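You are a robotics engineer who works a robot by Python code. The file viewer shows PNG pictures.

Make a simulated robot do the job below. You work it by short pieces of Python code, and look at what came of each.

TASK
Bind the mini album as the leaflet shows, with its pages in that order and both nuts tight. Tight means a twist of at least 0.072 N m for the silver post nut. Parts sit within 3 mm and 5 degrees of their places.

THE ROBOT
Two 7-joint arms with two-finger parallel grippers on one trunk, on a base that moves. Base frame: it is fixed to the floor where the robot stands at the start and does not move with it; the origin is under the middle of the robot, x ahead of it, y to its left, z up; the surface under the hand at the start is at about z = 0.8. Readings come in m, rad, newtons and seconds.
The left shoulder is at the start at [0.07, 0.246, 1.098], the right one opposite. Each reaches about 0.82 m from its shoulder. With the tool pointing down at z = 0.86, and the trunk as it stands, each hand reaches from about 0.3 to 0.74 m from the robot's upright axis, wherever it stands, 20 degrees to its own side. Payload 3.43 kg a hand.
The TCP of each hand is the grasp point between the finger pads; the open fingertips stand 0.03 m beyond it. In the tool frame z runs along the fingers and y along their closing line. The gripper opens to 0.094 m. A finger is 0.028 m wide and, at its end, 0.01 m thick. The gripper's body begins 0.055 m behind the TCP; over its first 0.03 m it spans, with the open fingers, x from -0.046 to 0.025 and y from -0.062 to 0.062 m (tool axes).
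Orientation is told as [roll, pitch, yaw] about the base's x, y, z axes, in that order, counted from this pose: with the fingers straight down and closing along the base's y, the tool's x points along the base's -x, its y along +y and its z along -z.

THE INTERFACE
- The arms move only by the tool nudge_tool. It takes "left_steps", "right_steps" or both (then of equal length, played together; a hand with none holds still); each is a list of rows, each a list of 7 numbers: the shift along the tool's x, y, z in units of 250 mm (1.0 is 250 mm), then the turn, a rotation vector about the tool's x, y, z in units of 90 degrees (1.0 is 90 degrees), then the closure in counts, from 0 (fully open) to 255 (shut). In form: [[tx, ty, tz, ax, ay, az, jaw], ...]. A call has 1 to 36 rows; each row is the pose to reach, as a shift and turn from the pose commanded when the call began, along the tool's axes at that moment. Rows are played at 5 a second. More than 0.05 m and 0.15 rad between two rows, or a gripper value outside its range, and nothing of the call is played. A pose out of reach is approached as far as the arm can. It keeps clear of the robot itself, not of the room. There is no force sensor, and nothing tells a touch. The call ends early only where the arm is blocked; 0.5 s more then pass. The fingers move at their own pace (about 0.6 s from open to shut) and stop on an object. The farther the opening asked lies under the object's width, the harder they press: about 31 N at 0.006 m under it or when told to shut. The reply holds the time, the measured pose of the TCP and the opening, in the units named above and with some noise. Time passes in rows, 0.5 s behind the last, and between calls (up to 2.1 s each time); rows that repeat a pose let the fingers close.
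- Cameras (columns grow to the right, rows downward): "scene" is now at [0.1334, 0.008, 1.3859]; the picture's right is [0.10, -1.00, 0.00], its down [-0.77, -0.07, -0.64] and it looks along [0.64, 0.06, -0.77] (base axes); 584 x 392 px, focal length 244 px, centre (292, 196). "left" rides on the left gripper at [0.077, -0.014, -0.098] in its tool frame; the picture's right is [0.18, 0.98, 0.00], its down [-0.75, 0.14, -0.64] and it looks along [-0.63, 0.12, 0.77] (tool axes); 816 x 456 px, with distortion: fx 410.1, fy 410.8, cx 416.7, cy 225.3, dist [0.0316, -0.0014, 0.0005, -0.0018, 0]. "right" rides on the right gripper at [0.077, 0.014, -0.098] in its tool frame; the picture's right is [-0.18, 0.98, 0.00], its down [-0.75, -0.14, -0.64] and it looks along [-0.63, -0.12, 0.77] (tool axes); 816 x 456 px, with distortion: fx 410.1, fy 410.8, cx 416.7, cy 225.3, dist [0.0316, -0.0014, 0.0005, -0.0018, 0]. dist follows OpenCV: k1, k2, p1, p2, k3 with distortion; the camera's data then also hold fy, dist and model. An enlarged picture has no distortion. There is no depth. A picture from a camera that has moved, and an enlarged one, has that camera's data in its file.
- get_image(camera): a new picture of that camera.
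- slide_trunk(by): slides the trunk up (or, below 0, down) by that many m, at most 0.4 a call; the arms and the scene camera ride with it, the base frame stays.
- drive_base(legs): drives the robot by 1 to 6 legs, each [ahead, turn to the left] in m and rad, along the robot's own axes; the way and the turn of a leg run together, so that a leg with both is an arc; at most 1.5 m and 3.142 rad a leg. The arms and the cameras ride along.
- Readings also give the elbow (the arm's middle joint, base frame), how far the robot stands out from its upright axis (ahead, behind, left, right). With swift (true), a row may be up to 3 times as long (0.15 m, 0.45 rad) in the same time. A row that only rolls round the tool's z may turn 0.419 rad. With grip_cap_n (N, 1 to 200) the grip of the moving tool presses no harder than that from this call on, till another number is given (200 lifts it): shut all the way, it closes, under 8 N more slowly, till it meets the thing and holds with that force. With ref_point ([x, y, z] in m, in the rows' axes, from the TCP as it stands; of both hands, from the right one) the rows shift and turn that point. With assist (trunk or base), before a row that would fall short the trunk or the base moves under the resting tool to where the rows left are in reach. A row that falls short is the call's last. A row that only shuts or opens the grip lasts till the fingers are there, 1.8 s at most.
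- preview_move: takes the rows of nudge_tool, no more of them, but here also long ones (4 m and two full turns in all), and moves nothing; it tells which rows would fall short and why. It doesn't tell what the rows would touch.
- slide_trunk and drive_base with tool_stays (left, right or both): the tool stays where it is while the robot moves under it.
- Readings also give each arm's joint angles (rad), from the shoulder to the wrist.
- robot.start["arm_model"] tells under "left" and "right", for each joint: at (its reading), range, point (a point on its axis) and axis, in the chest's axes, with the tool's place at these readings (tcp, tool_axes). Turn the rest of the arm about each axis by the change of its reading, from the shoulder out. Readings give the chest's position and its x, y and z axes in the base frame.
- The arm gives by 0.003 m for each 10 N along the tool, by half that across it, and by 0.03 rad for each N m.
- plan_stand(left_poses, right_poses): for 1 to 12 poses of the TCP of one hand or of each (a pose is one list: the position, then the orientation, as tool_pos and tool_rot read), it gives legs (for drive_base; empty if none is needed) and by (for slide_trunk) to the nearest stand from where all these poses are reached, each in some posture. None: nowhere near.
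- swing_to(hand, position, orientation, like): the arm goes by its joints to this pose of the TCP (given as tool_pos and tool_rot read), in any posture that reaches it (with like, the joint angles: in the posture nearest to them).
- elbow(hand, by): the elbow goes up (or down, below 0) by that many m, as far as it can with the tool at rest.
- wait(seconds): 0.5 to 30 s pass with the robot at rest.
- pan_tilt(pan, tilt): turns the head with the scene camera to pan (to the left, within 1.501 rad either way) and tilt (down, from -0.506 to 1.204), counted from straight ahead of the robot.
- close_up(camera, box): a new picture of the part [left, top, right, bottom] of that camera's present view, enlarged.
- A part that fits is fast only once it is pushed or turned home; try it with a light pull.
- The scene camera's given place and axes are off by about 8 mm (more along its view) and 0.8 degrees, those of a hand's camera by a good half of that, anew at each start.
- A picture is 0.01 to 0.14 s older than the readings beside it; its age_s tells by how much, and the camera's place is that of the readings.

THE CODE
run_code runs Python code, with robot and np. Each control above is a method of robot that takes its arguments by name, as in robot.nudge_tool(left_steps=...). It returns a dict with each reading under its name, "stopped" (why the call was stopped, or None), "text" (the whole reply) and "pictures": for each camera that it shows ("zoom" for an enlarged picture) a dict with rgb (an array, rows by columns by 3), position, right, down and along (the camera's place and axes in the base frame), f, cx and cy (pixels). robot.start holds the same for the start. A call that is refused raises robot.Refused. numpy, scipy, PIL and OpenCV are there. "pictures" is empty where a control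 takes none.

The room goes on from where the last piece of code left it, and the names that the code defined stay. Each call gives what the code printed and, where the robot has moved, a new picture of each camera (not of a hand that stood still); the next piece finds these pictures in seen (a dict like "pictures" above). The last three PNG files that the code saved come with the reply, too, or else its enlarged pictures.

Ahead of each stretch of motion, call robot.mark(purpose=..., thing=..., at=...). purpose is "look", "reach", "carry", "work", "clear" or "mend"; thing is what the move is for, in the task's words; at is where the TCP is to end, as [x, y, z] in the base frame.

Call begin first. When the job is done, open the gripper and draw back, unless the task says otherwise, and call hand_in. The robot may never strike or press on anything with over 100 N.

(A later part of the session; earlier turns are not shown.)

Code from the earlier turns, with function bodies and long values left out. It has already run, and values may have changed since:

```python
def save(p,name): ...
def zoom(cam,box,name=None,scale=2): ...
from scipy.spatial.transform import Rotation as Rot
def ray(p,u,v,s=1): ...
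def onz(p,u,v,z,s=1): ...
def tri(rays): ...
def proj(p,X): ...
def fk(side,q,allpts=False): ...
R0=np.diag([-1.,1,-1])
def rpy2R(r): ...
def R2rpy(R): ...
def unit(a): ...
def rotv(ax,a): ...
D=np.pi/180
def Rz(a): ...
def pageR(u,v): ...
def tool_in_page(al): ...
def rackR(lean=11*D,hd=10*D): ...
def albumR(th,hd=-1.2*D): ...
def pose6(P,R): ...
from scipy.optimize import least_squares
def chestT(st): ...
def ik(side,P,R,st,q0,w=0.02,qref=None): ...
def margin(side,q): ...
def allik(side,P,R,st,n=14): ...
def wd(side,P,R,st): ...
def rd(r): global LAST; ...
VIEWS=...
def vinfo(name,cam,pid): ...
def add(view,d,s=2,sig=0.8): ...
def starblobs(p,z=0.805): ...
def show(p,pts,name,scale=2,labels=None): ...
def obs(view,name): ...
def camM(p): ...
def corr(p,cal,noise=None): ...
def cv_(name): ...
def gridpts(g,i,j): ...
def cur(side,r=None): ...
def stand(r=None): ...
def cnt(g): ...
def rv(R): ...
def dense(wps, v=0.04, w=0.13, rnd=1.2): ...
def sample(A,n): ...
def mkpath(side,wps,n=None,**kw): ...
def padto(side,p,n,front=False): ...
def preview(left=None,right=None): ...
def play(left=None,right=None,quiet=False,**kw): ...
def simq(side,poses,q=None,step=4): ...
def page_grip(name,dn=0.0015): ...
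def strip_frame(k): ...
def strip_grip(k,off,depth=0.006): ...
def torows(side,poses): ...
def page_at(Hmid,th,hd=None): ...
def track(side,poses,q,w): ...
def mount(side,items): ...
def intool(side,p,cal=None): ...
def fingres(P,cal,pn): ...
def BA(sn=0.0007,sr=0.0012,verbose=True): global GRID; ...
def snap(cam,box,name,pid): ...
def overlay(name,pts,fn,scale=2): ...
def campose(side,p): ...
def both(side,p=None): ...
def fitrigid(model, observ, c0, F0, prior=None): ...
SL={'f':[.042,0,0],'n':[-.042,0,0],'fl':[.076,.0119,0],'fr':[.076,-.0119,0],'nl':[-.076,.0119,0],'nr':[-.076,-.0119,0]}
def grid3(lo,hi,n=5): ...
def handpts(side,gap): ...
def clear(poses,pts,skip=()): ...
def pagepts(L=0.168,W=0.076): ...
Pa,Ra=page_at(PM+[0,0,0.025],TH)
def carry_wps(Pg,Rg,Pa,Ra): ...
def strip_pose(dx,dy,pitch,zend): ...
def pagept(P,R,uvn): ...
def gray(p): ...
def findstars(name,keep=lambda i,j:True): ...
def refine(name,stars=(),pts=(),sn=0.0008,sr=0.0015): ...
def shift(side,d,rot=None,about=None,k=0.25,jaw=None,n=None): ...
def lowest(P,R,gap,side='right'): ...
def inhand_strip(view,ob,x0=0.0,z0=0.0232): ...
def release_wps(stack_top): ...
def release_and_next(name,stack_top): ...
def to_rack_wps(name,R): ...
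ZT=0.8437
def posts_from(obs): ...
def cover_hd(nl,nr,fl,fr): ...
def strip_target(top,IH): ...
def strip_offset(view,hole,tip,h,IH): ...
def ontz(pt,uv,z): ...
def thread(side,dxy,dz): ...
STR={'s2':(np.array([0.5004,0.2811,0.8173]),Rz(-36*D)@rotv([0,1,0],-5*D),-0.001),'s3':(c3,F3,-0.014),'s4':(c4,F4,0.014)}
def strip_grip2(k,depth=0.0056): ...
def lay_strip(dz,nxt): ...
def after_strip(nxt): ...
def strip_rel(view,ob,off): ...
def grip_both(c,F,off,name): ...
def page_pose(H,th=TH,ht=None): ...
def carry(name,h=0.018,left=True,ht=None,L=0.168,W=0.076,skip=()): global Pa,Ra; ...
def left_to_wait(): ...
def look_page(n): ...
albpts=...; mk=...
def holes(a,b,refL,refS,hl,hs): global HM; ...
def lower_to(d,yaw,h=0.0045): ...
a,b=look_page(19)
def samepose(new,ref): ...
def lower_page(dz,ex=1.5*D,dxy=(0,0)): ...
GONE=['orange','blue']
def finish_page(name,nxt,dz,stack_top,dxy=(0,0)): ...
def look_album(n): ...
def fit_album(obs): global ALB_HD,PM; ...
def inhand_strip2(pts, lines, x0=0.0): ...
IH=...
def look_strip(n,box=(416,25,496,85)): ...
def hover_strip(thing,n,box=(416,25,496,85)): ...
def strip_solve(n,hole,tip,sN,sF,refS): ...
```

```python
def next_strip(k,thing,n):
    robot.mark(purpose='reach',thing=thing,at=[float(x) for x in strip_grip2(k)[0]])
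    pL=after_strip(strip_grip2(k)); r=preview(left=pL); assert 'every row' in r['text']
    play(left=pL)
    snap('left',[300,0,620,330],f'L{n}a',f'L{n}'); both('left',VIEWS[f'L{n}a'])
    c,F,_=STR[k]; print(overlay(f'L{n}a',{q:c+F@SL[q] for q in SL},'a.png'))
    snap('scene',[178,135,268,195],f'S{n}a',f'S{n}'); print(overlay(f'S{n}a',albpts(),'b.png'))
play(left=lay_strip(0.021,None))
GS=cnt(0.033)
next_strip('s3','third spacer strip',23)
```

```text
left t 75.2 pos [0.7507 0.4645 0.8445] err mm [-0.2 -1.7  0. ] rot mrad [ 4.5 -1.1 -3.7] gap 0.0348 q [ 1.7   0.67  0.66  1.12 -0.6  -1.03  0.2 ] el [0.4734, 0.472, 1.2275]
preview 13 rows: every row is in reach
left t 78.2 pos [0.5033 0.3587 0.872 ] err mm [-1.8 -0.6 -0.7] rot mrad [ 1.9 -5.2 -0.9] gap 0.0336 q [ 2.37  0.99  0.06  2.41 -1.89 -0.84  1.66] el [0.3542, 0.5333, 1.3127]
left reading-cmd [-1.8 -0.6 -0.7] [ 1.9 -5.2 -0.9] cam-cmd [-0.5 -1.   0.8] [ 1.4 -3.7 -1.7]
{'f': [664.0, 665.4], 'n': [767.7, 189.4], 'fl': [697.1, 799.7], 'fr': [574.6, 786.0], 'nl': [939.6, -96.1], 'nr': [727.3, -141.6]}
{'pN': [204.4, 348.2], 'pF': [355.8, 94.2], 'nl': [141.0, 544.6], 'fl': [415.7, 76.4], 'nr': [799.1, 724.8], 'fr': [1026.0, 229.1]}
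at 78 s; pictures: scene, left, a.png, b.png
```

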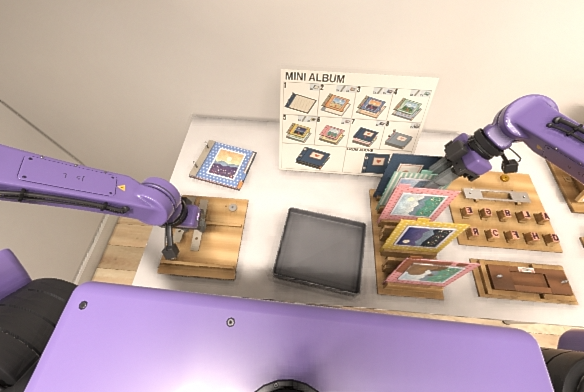

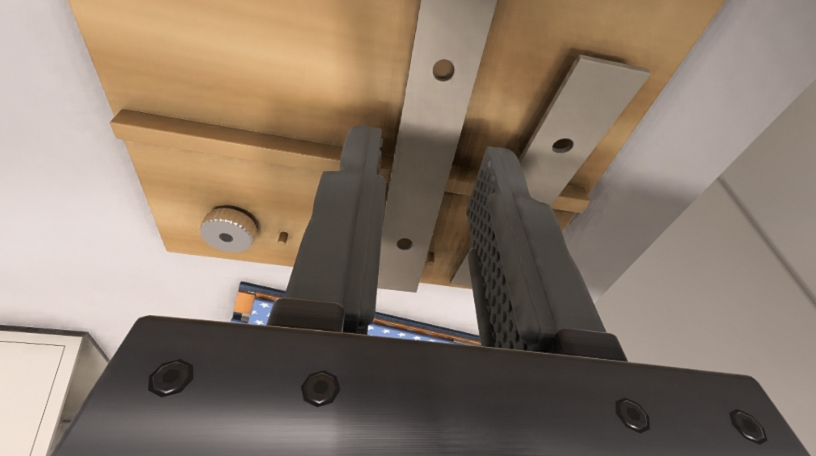

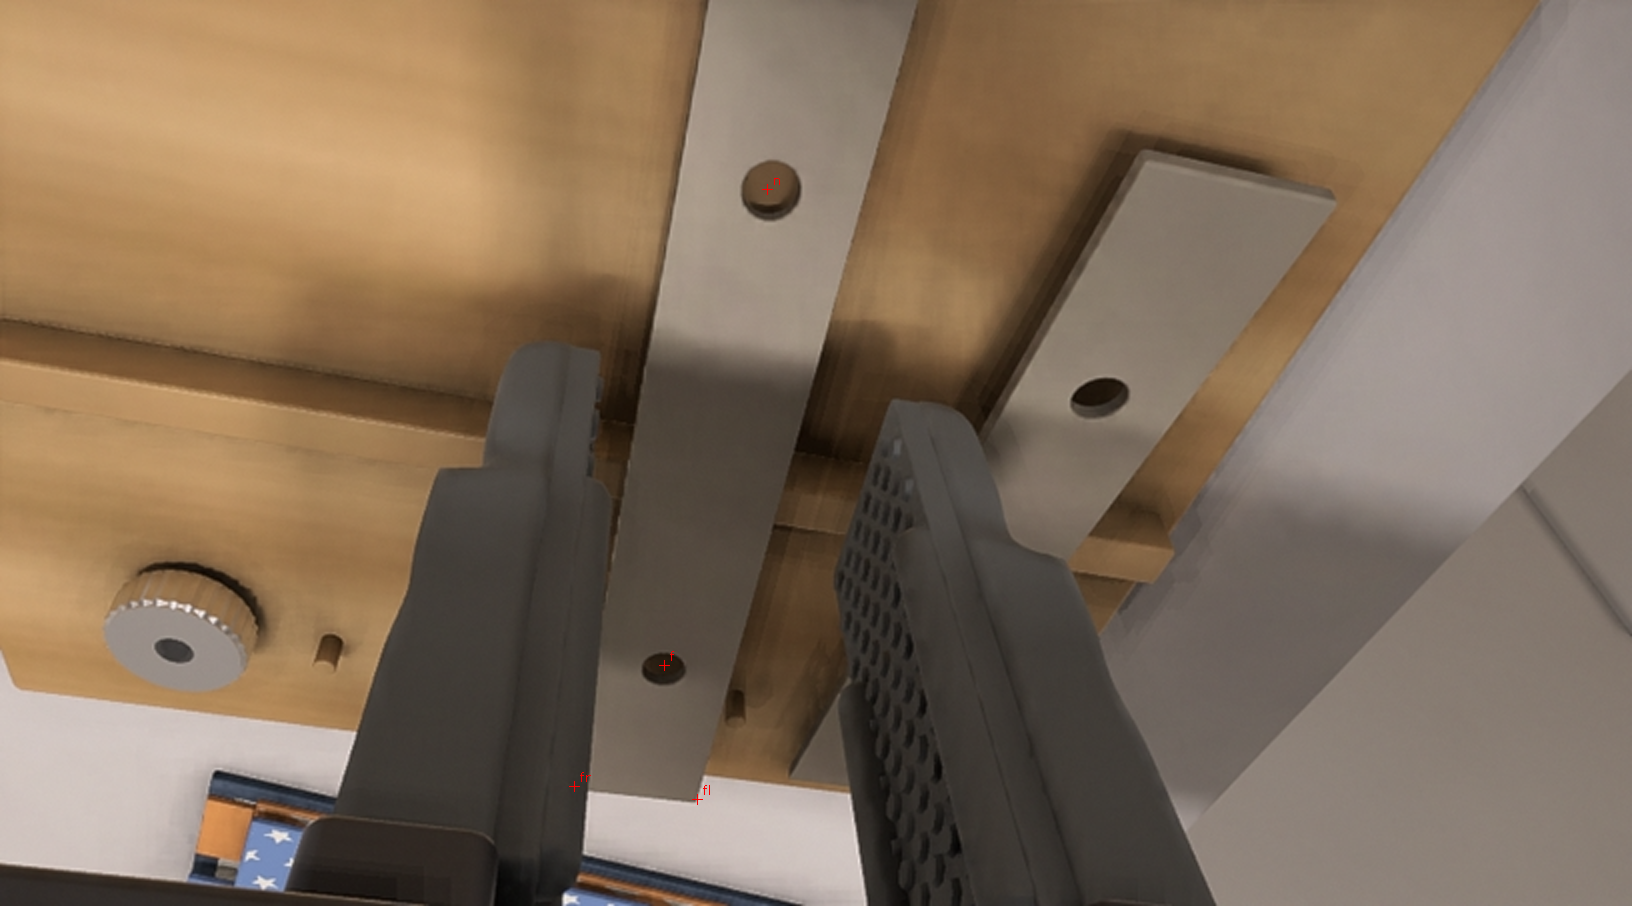

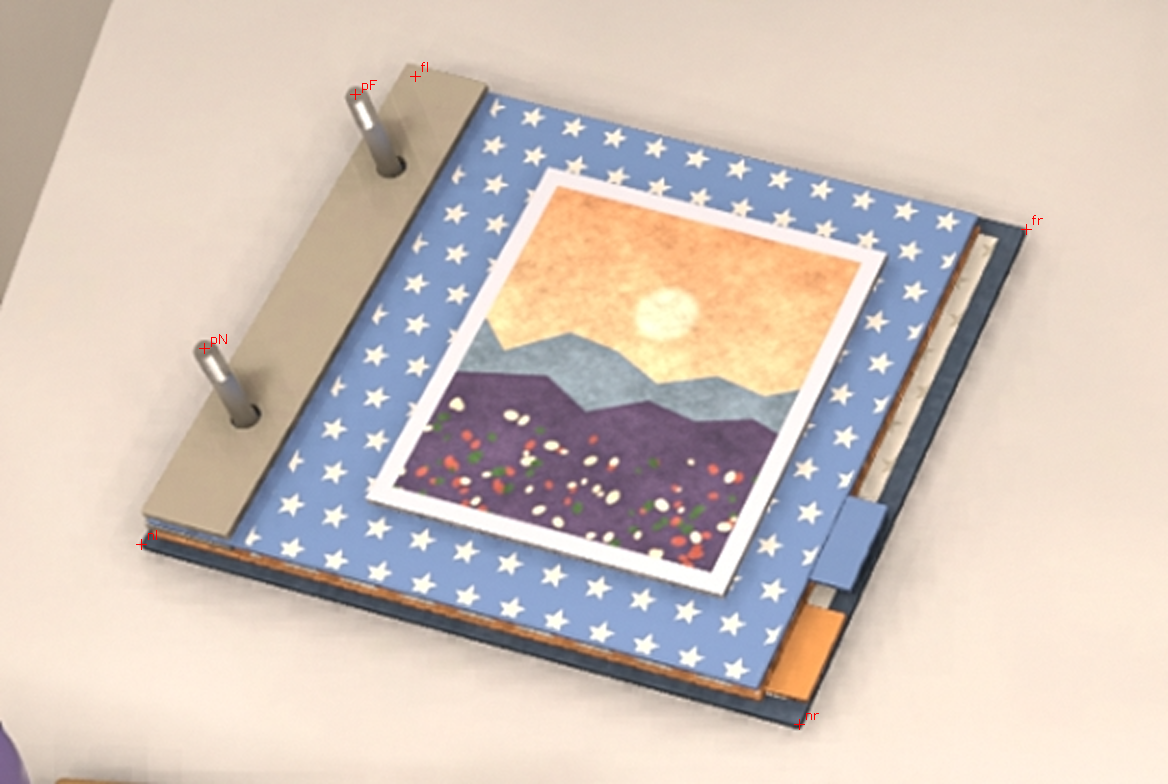

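```python
c,F=strip_rel('L23a',{'n':(771,190),'f':(664,669),'fl':(698,801)},-0.014)
grip_both(c,F,-0.014,'green')
assert 0.021<LAST['left_finger_gap']<0.025 and 0.004<LAST['right_finger_gap']<0.008
```

```text
strip in tool [-14.1   1.1  53.5] [1.5 3.6 0.6] [-0.1  0.1  0.4 -0.7 -0.3  0.6 -0.   0.1  0.  -0.1  0.4 -0. ]
right reading-cmd [-0.5  0.2 -0.8] [ 5.4  1.2 -2.3] cam-cmd [-1.1  1.2 -1.3] [ 2.   1.9 -1.9]
left t 80.5 pos [0.5071 0.3603 0.8428] err mm [-1.5 -1.  -0.1] rot mrad [ 0.3 -2.5 -2. ] gap 0.0227 q [ 2.18  0.99  0.15  2.33 -1.99 -0.82  1.7 ] el [0.369, 0.5325, 1.2905]
right t 80.5 pos [ 0.7558 -0.2235  0.9764] err mm [-0.4 -1.1  1. ] rot mrad [2.6 8.2 1. ] gap 0.0057 q [ 1.59  1.23  1.34  1.64 -0.61 -1.63 -0.75] el [0.5094, -0.453, 1.2186]
at 81 s; pictures: scene, right, left
```

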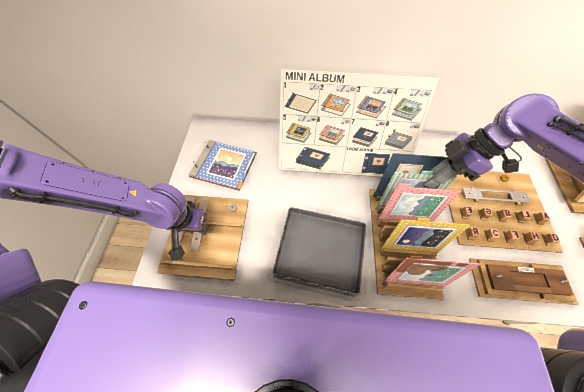

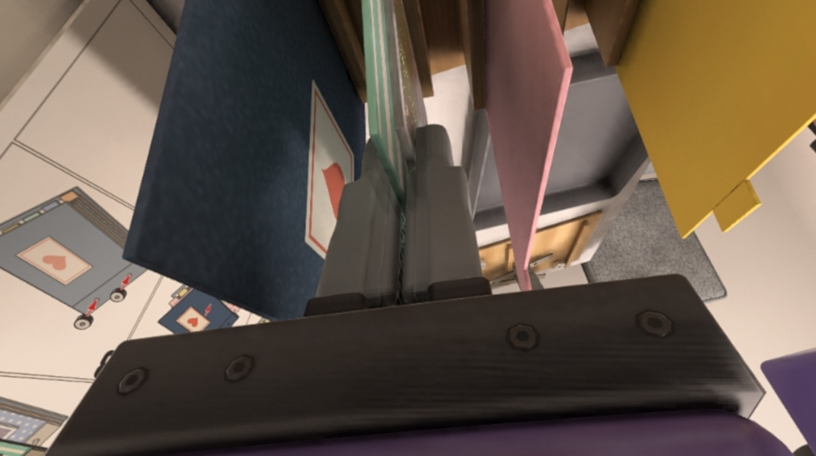

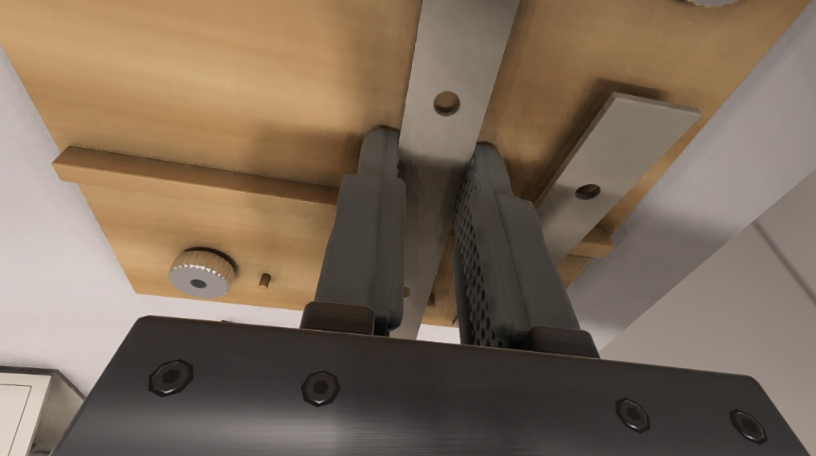

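```python
def go_carry(name,thing,n,pL,h=0.010,**kw):
    global a,b,mk
    pR=carry(name,h=h,skip=tuple(GONE),**kw)
    r=preview(left=pL,right=pR); assert 'every row' in r['text']
    robot.mark(purpose='carry',thing=thing,at=[float(x) for x in Pa])
    play(left=pL,right=pR); GONE.append(name)
    a,b=look_page(n); mk=albpts(); print(overlay(a,mk,'a.png'));print(overlay(b,mk,'b.png')); both('right')
pR=carry('green',h=0.010,skip=tuple(GONE))
cl=clear(pR[3:],pagepts(),tuple(GONE)+('green',)); ch=clear(pR,handpts('right',0.006),tuple(GONE)+('green',))
if min(v[0] for v in list(cl.values())+list(ch.values()))>=0.009: go_carry('green','green page and third spacer strip',24,left_to_wait())
```

```text
29 page {'table': (0.049, 25), 'tray': (0.056, 8), 'pink': (0.04, 0), 'cover': (0.037, 4), 'rack': (0.019, 0)} 
hand {'table': (0.054, 28), 'board': (0.034, 28), 'pink': (0.021, 1), 'cover': (0.015, 0)}
29 page {'table': (0.049, 25), 'tray': (0.056, 8), 'pink': (0.04, 0), 'cover': (0.037, 4), 'rack': (0.019, 0)} 
hand {'table': (0.054, 28), 'board': (0.034, 28), 'pink': (0.021, 1), 'cover': (0.015, 0)}
preview 29 rows: every row is in reach
left t 86.7 pos [0.691  0.544  0.9892] err mm [ 1.  -1.  -0.8] rot mrad [ 1.  -1.   2.3] gap 0.0227 q [ 2.27  0.89  0.38  1.45 -0.66 -1.27  0.32] el [0.3889, 0.5157, 1.3259]
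right t 86.7 pos [0.7209 0.3208 0.8922] err mm [ 1.4 -0.8 -1. ] rot mrad [-3.8 -2.   0.2] gap 0.0054 q [ 1.31 -0.09  0.98  1.2  -0.84  0.65  0.52] el [0.6074, -0.1168, 1.1299]
{'pN': [843.4, 265.3], 'pF': [856.7, 712.7], 'nl': [988.0, -45.8], 'fl': [967.3, 755.8], 'nr': [-279.6, -300.8], 'fr': [90.0, 634.6]}
{'pN': [294.4, 446.2], 'pF': [434.7, 210.3], 'nl': [235.5, 628.3], 'fl': [490.1, 193.5], 'nr': [846.1, 795.7], 'fr': [1056.4, 335.3]}
right reading-cmd [ 1.4 -0.8 -1. ] [-3.8 -2.   0.2] cam-cmd [ 0.8 -0.2  0.4] [-2.6 -2.2 -0.3]
at 87 s; pictures: scene, right, left, a.png, b.png
```

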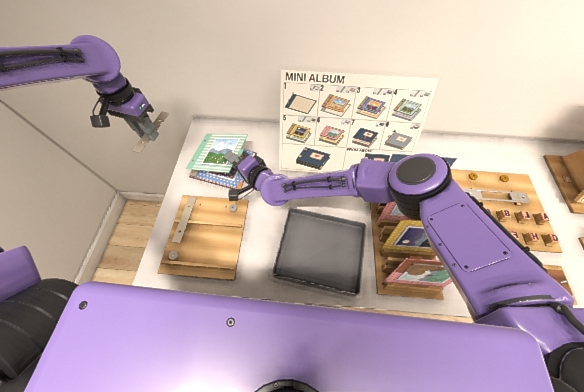

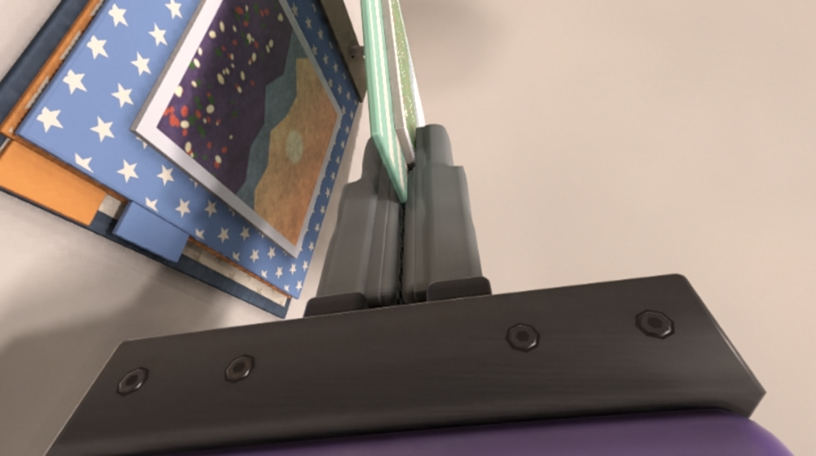

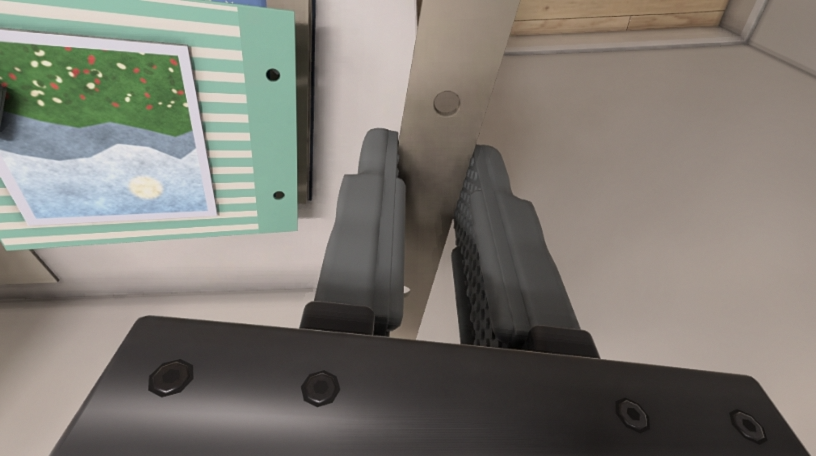

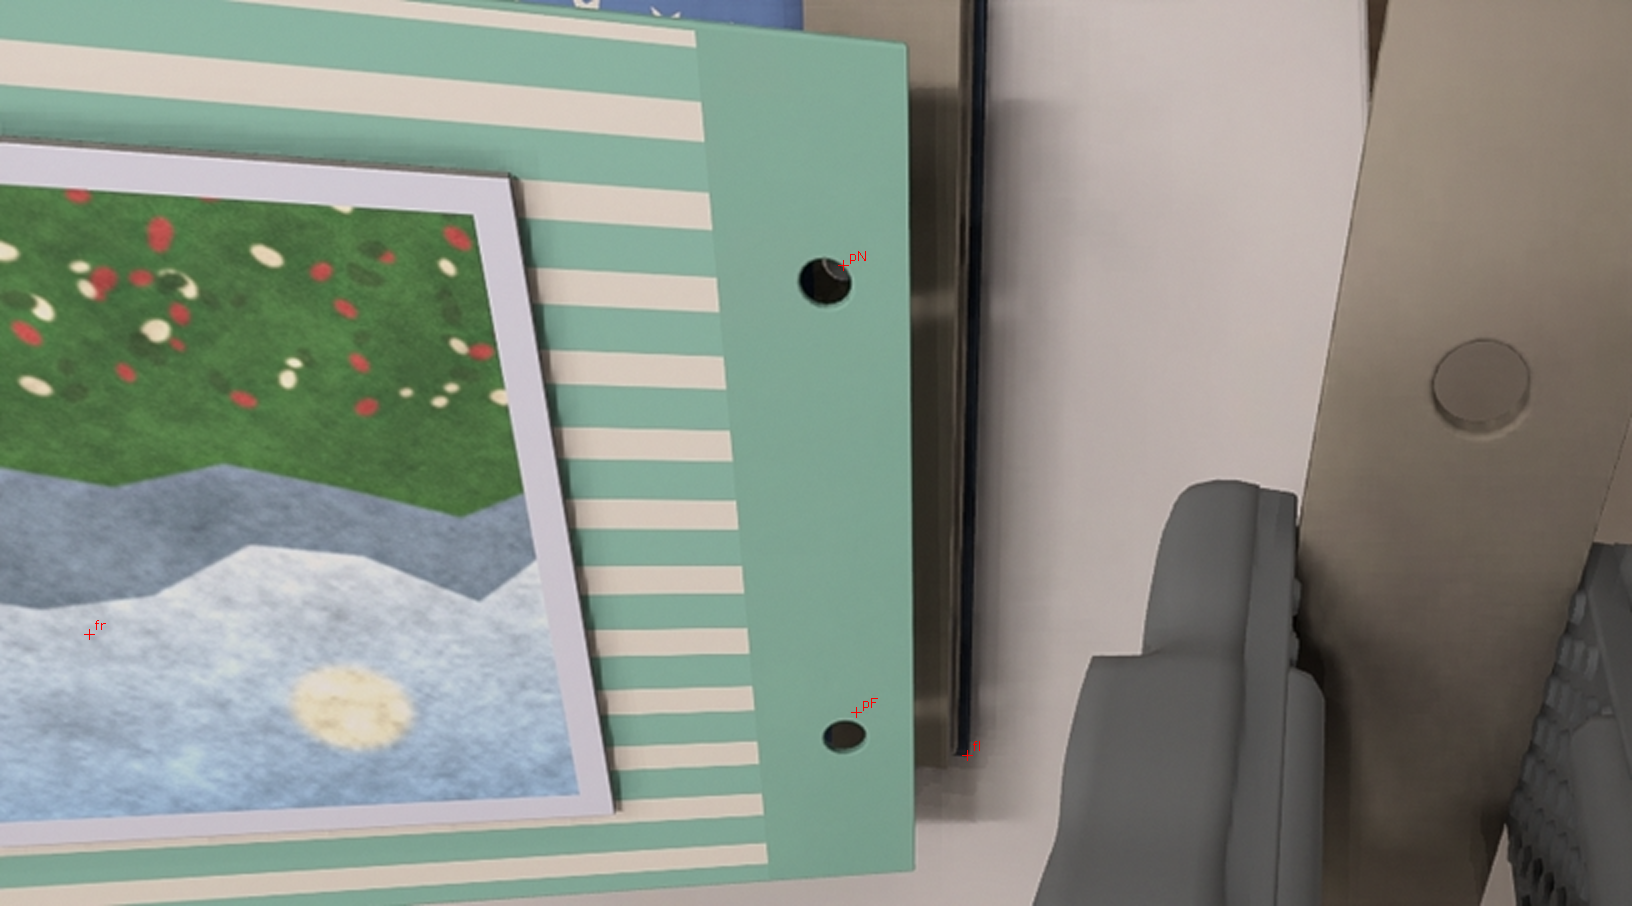

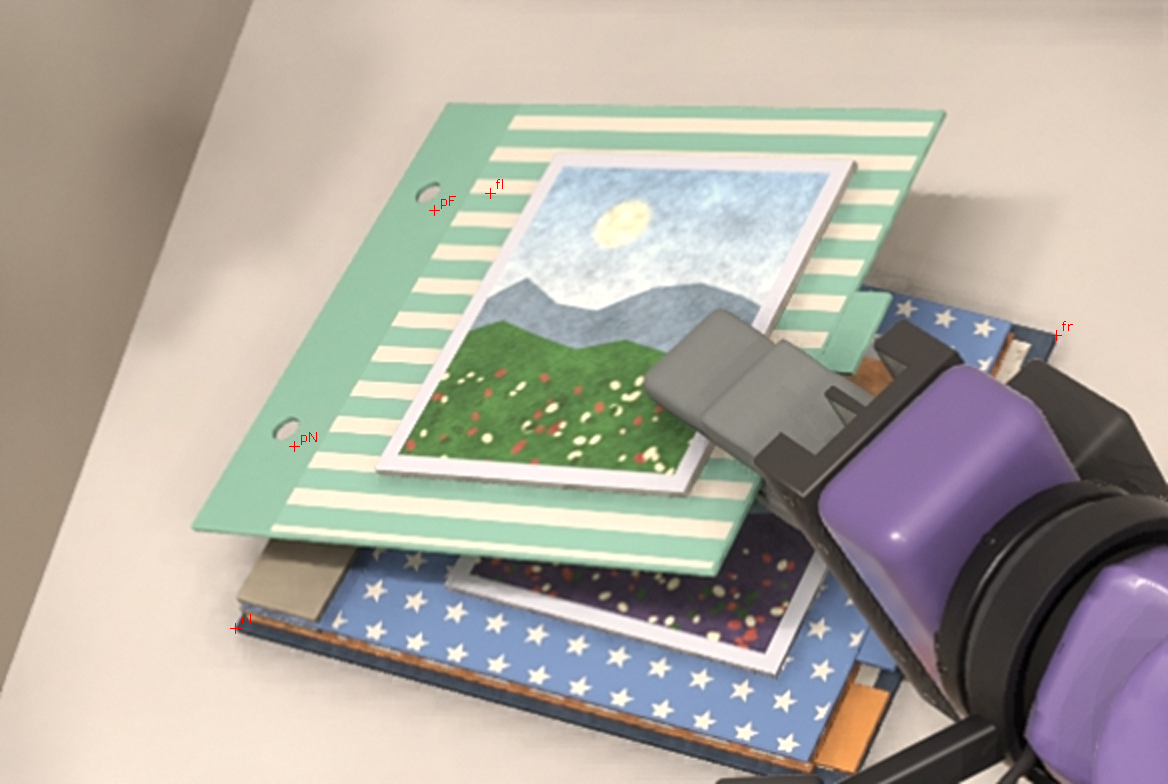

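```python
snap('left',[255,55,295,90],'L24b','L24'); overlay('L24b',{'pN':mk['pN']},'a.png',scale=1)
d,yaw=holes(a,b,{'fl':(968,755),'pN':(839,265)},{'nl':(236,628),'fr':(1057,336)},[(825.5,283),(844.5,737)],[(287,429),(428,193)])
print(proj(cv_('L24b'),mk['pN']))
```

```text
L24a 2 noise [-0.   0.6 -0.1  0.1 -0.5 -1.3] rms px 0.63
S24a 2 noise [-0.   0.   0.1 -0.1 -0.2  0.4] rms px 0.09
pN [ 0.23 -0.35  7.41] miss 0.2
pF [ 0.25 -0.09  7.28] miss 0.25
yaw off mrad 3.1
[[434.2696 198.8521]]
at 87 s; pictures: a.png
```

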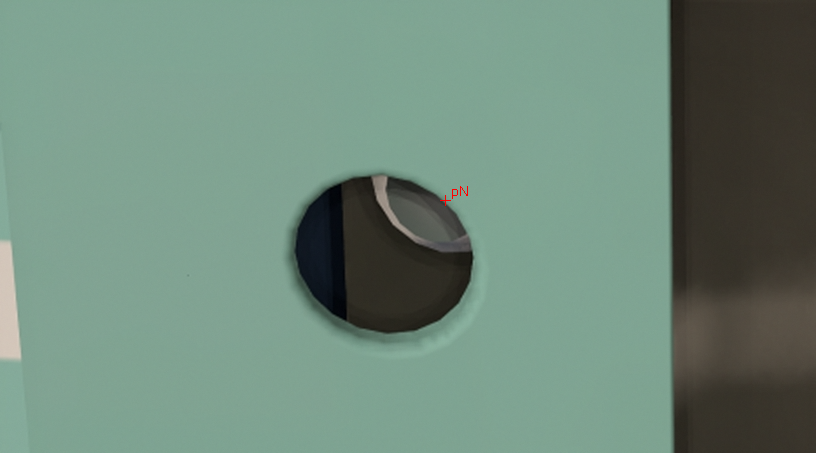

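```python
def thread_page(dxy,dz,n,ref):
    play(right=thread('right',np.array(dxy),dz))
    snap('left',[235,30,335,230],f'L{n}a',f'L{n}'); snap('left',[258,55,298,90],f'L{n}b',f'L{n}'); samepose(f'L{n}a',ref); samepose(f'L{n}b',ref)
    overlay(f'L{n}a',mk,'a.png'); overlay(f'L{n}b',mk,'b.png',scale=1); both('right')
thread_page([0.0001,0.0],0.0105,25,'L24a')
```

```text
right t 87.9 pos [0.7213 0.3217 0.8822] err mm [ 1.7  0.1 -0.5] rot mrad [-3.8 -2.   1.2] gap 0.0054 q [ 1.28 -0.1   0.98  1.16 -0.88  0.64  0.55] el [0.5976, -0.1132, 1.1244]
right reading-cmd [ 1.7  0.1 -0.5] [-3.8 -2.   1.2] cam-cmd [ 0.2 -0.1  0. ] [-3.5 -1.8  0. ]
at 88 s; pictures: scene, right, a.png, b.png
```

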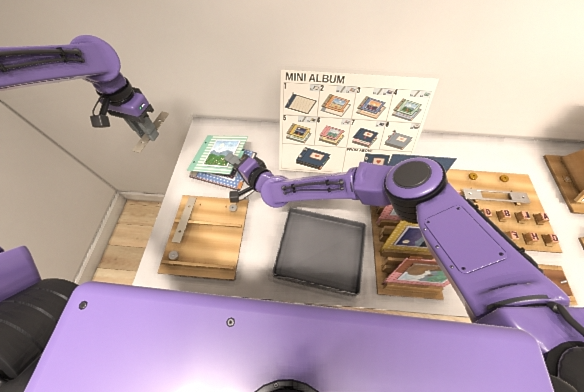

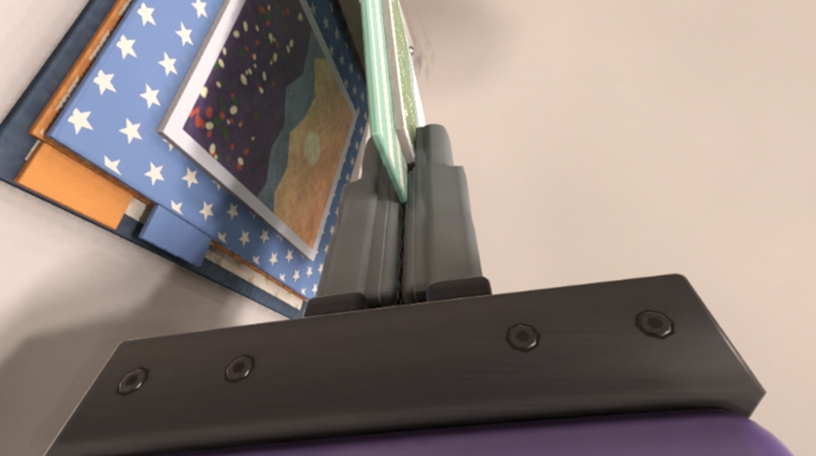

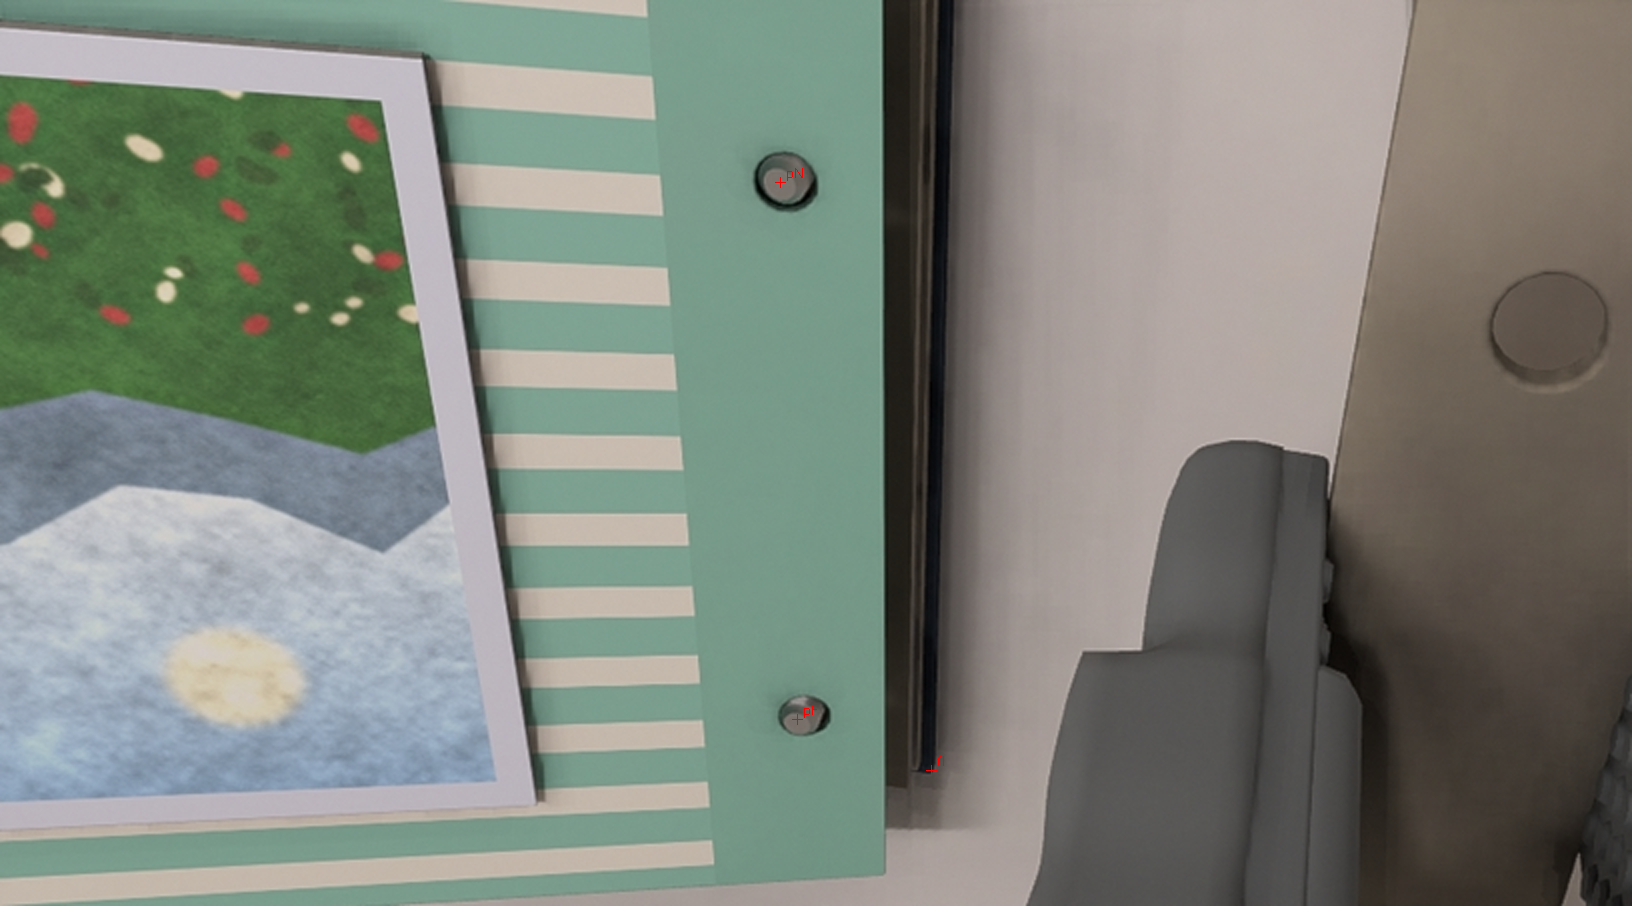

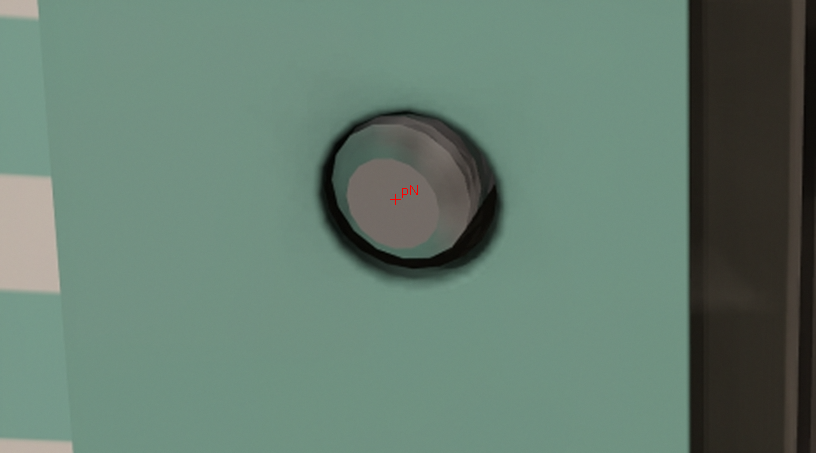

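```python
finish_page('green','yellow',0.017,0.815)
look_album(26)
snap('left',[385,45,525,155],'L26c','L26'); show(VIEWS['L26c'],[],'c.png')
```

```text
opening 0.056 low finger 0.8226225621141782
4 34 {'leaflet': (0.056, 10), 'table': (0.032, 8), 'tray': (0.036, 11), 'board': (0.018, 3), 'pink': (0.032, 37), 'stain': (0.05, 37)}
right t 89.2 pos [0.7195 0.3232 0.8707] err mm [-0.1  0.6  1.3] rot mrad [ 1.4  1.9 -0.2] gap 0.0054 q [ 1.25 -0.13  0.97  1.12 -0.87  0.62  0.56] el [0.5937, -0.1085, 1.1195]
preview 34 rows: every row is in reach
right t 97.7 pos [ 0.6288 -0.2468  0.9756] err mm [ 0.1 -0.5  0.2] rot mrad [-0.8  2.4 -0.5] gap 0.0236 q [ 1.61  1.65  1.29  2.14 -0.76 -1.59 -0.69] el [0.3968, -0.499, 1.2144]
{'pN': [582.5, 187.3], 'pF': [591.6, 502.5], 'nl': [684.2, -32.0], 'fl': [669.3, 532.8], 'nr': [-209.0, -211.6], 'fr': [51.0, 447.5]}
{'pN': [211.7, 360.6], 'pF': [361.8, 107.5], 'nl': [148.5, 555.6], 'fl': [421.1, 88.9], 'nr': [802.9, 735.0], 'fr': [1028.3, 241.1]}
at 98 s; pictures: scene, right, a.png, b.png, c.png
```

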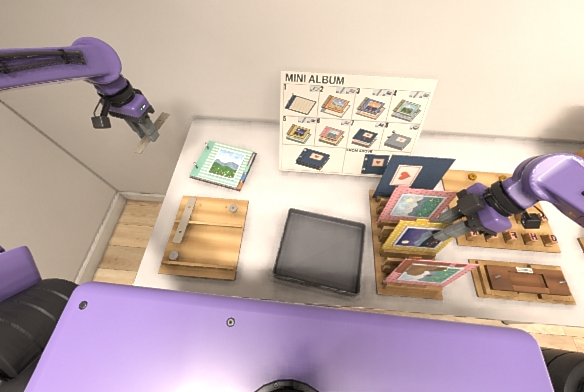

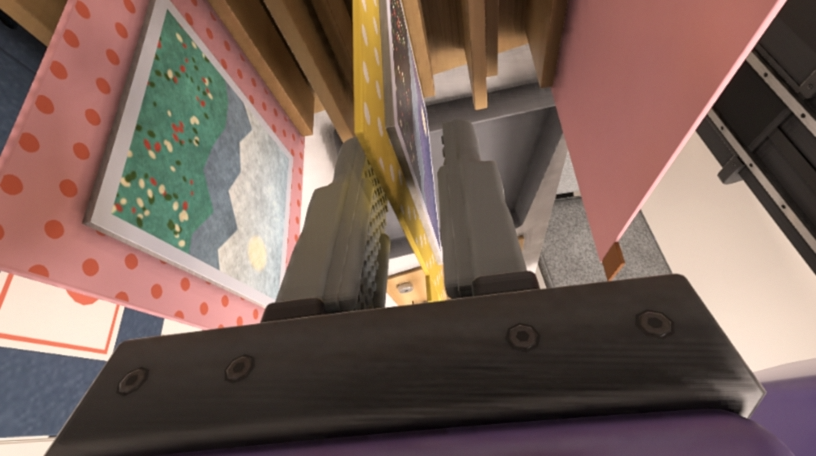

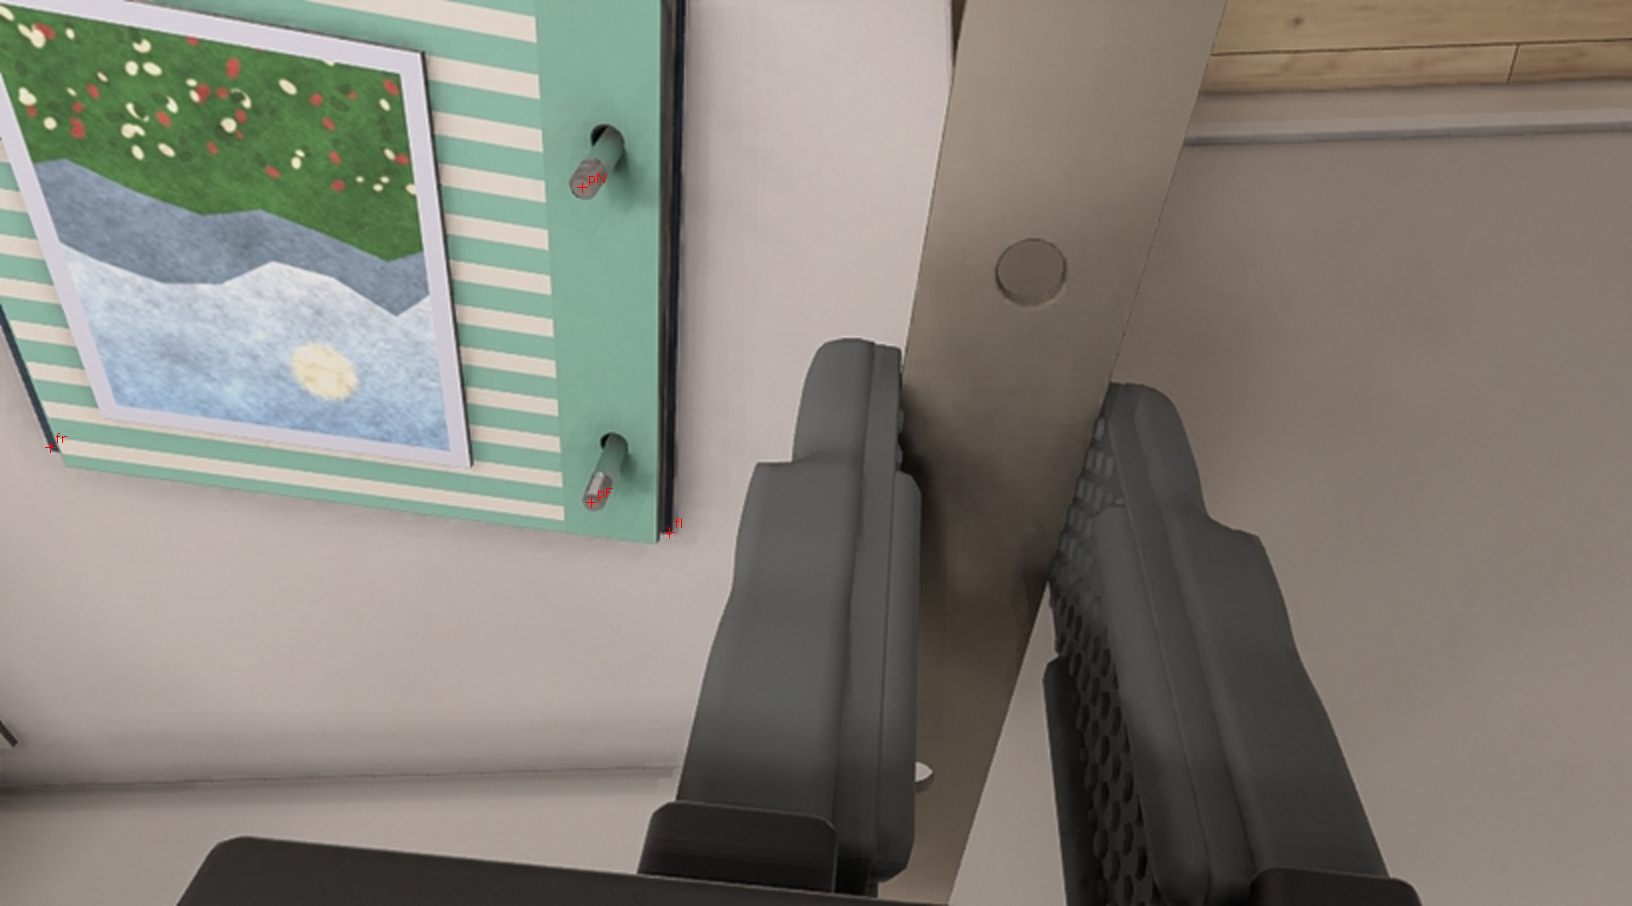

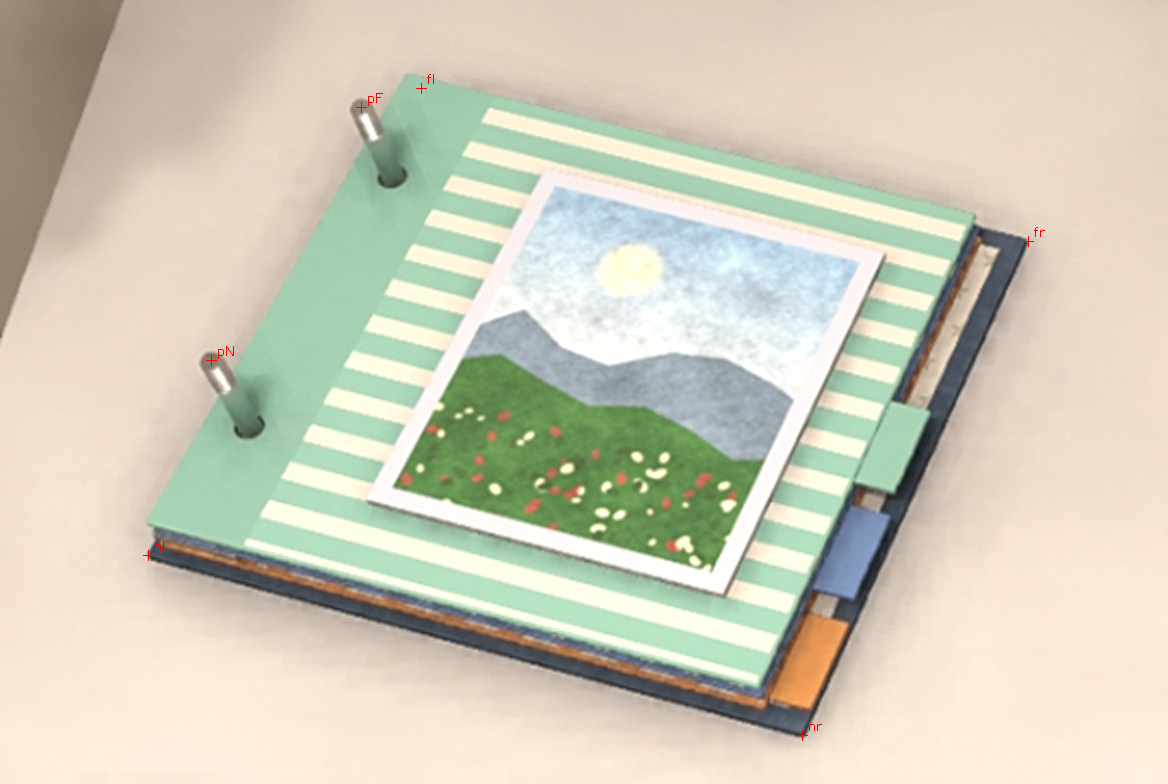

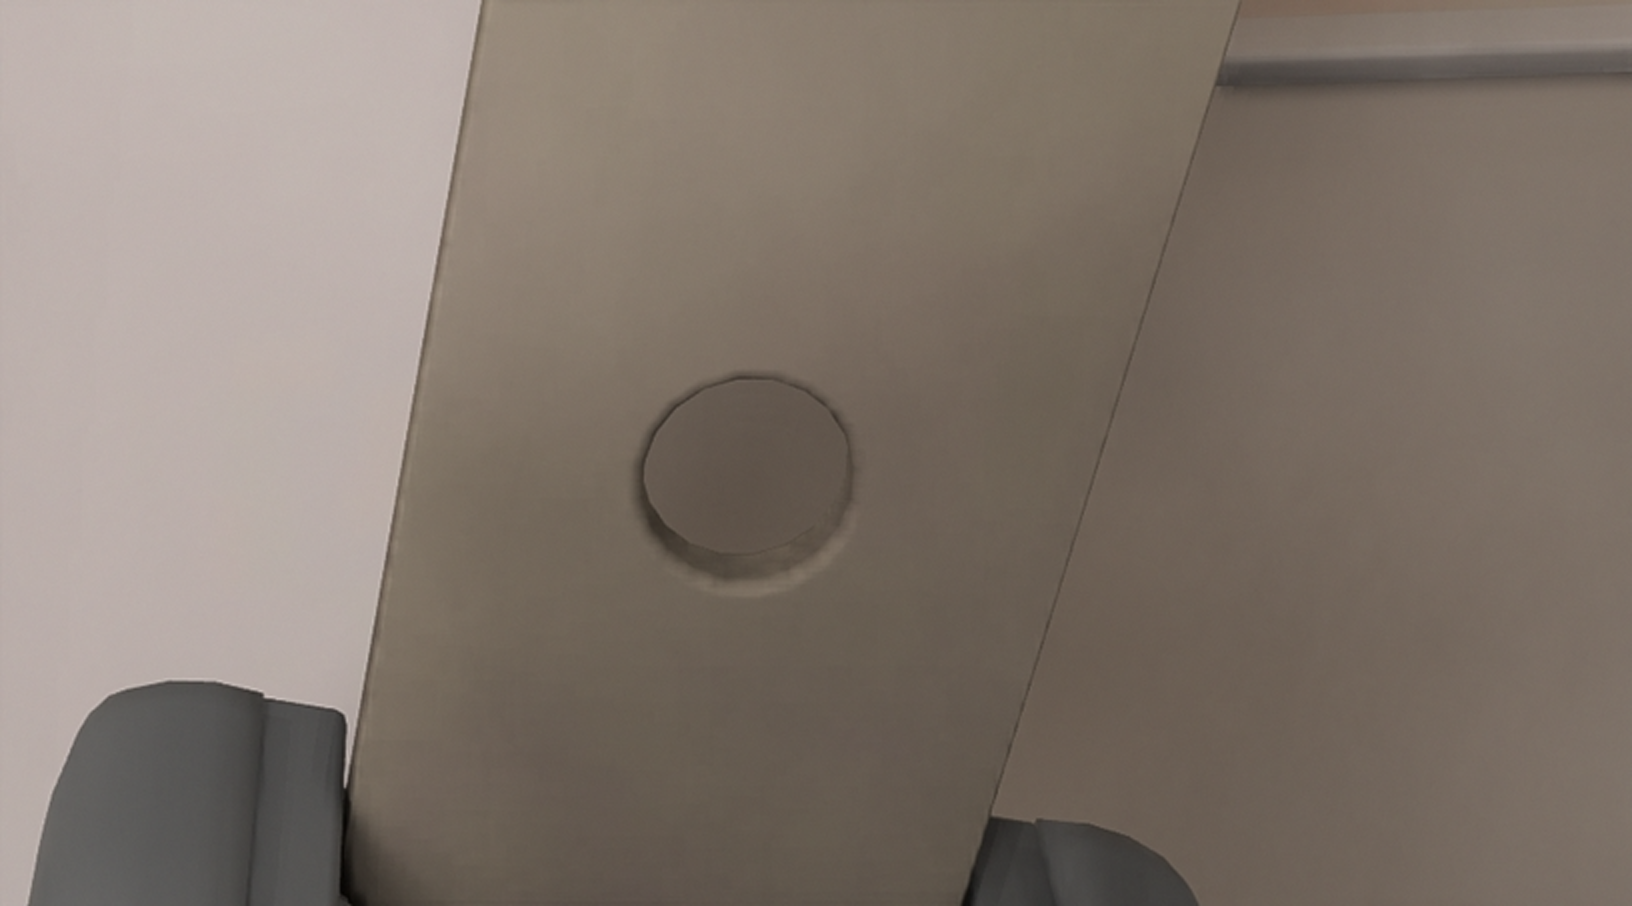

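```python
def inhand_strip2(pts,lines,x0=0.0,roll=0.3):
    F0=R0.T; c0=np.array([x0,0,0.0234]); T={v:intool('left',VIEWS[v]) for v in {o[0] for o in pts+lines}}
    def f(x):
        F=F0@Rot.from_rotvec(x[3:]).as_matrix(); c=c0+x[:3]; r=[]
        for v,k,u,w in pts: r+=list((proj(T[v],c+F@SL[k])[0]-np.array([u,w])/2)*1500/T[v]['f'])
        for v,k1,k2,u,w in lines:
            A,B=proj(T[v],np.array([c+F@SL[k1],c+F@SL[k2]])); t=unit(B-A); q=np.array([u,w])/2-A; r.append((t[0]*q[1]-t[1]*q[0])*1500/T[v]['f']*2)
        return np.r_[r,x/np.array([.02,.001,.004,roll,.02,.01])]
    s=least_squares(f,np.zeros(6),x_scale=[.001]*3+[.01]*3); x=s.x
    c,F=c0+x[:3],F0@Rot.from_rotvec(x[3:]).as_matrix(); print('in hand',np.round(c*1e3,1),'roll,pitch,yaw deg',np.round(x[3:]/D,1),np.round(s.fun[:-6],1)); return c,F
IH=inhand_strip2([('L26c','n',748,480),('L26a','f',913,777)],[('L26c','nr','fr',482,0),('L26c','nr','fr',346,790),('L26c','nl','fl',1240,0),('L26c','nl','fl',993,815),('L26a','nl','fl',947,905),('L26a','nl','fl',1046,585)],x0=-0.014,roll=0.02)
hover_strip('third spacer strip',27,box=(406,72,486,132))
```

```text
in hand [-12.6  -0.2  21.5] roll,pitch,yaw deg [-1.7  0.7  0. ] [-0.1  0.1 -3.6 -1.2 -0.2  0.6  1.4 -2.8  1.5  1.4]
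preview 10 rows: every row is in reach
left t 100.0 pos [0.7401 0.463  0.8733] err mm [ 1.2  0.1 -0.8] rot mrad [-0.9 -0.7  0.6] gap 0.0227 q [ 1.87  0.61  0.49  1.29 -0.71 -0.97  0.38] el [0.4754, 0.4652, 1.274]
left reading-cmd [ 1.2  0.1 -0.8] [-0.9 -0.7  0.6] cam-cmd [ 2.8 -0.4 -0.8] [-1.2 -0.3  3.3]
{'pN': [274.1, 359.7], 'pF': [425.4, 104.8], 'nl': [210.5, 556.1], 'fl': [485.1, 86.2], 'nr': [869.6, 736.9], 'fr': [1096.6, 239.5]}
at 100 s; pictures: scene, left, a.png, b.png
```

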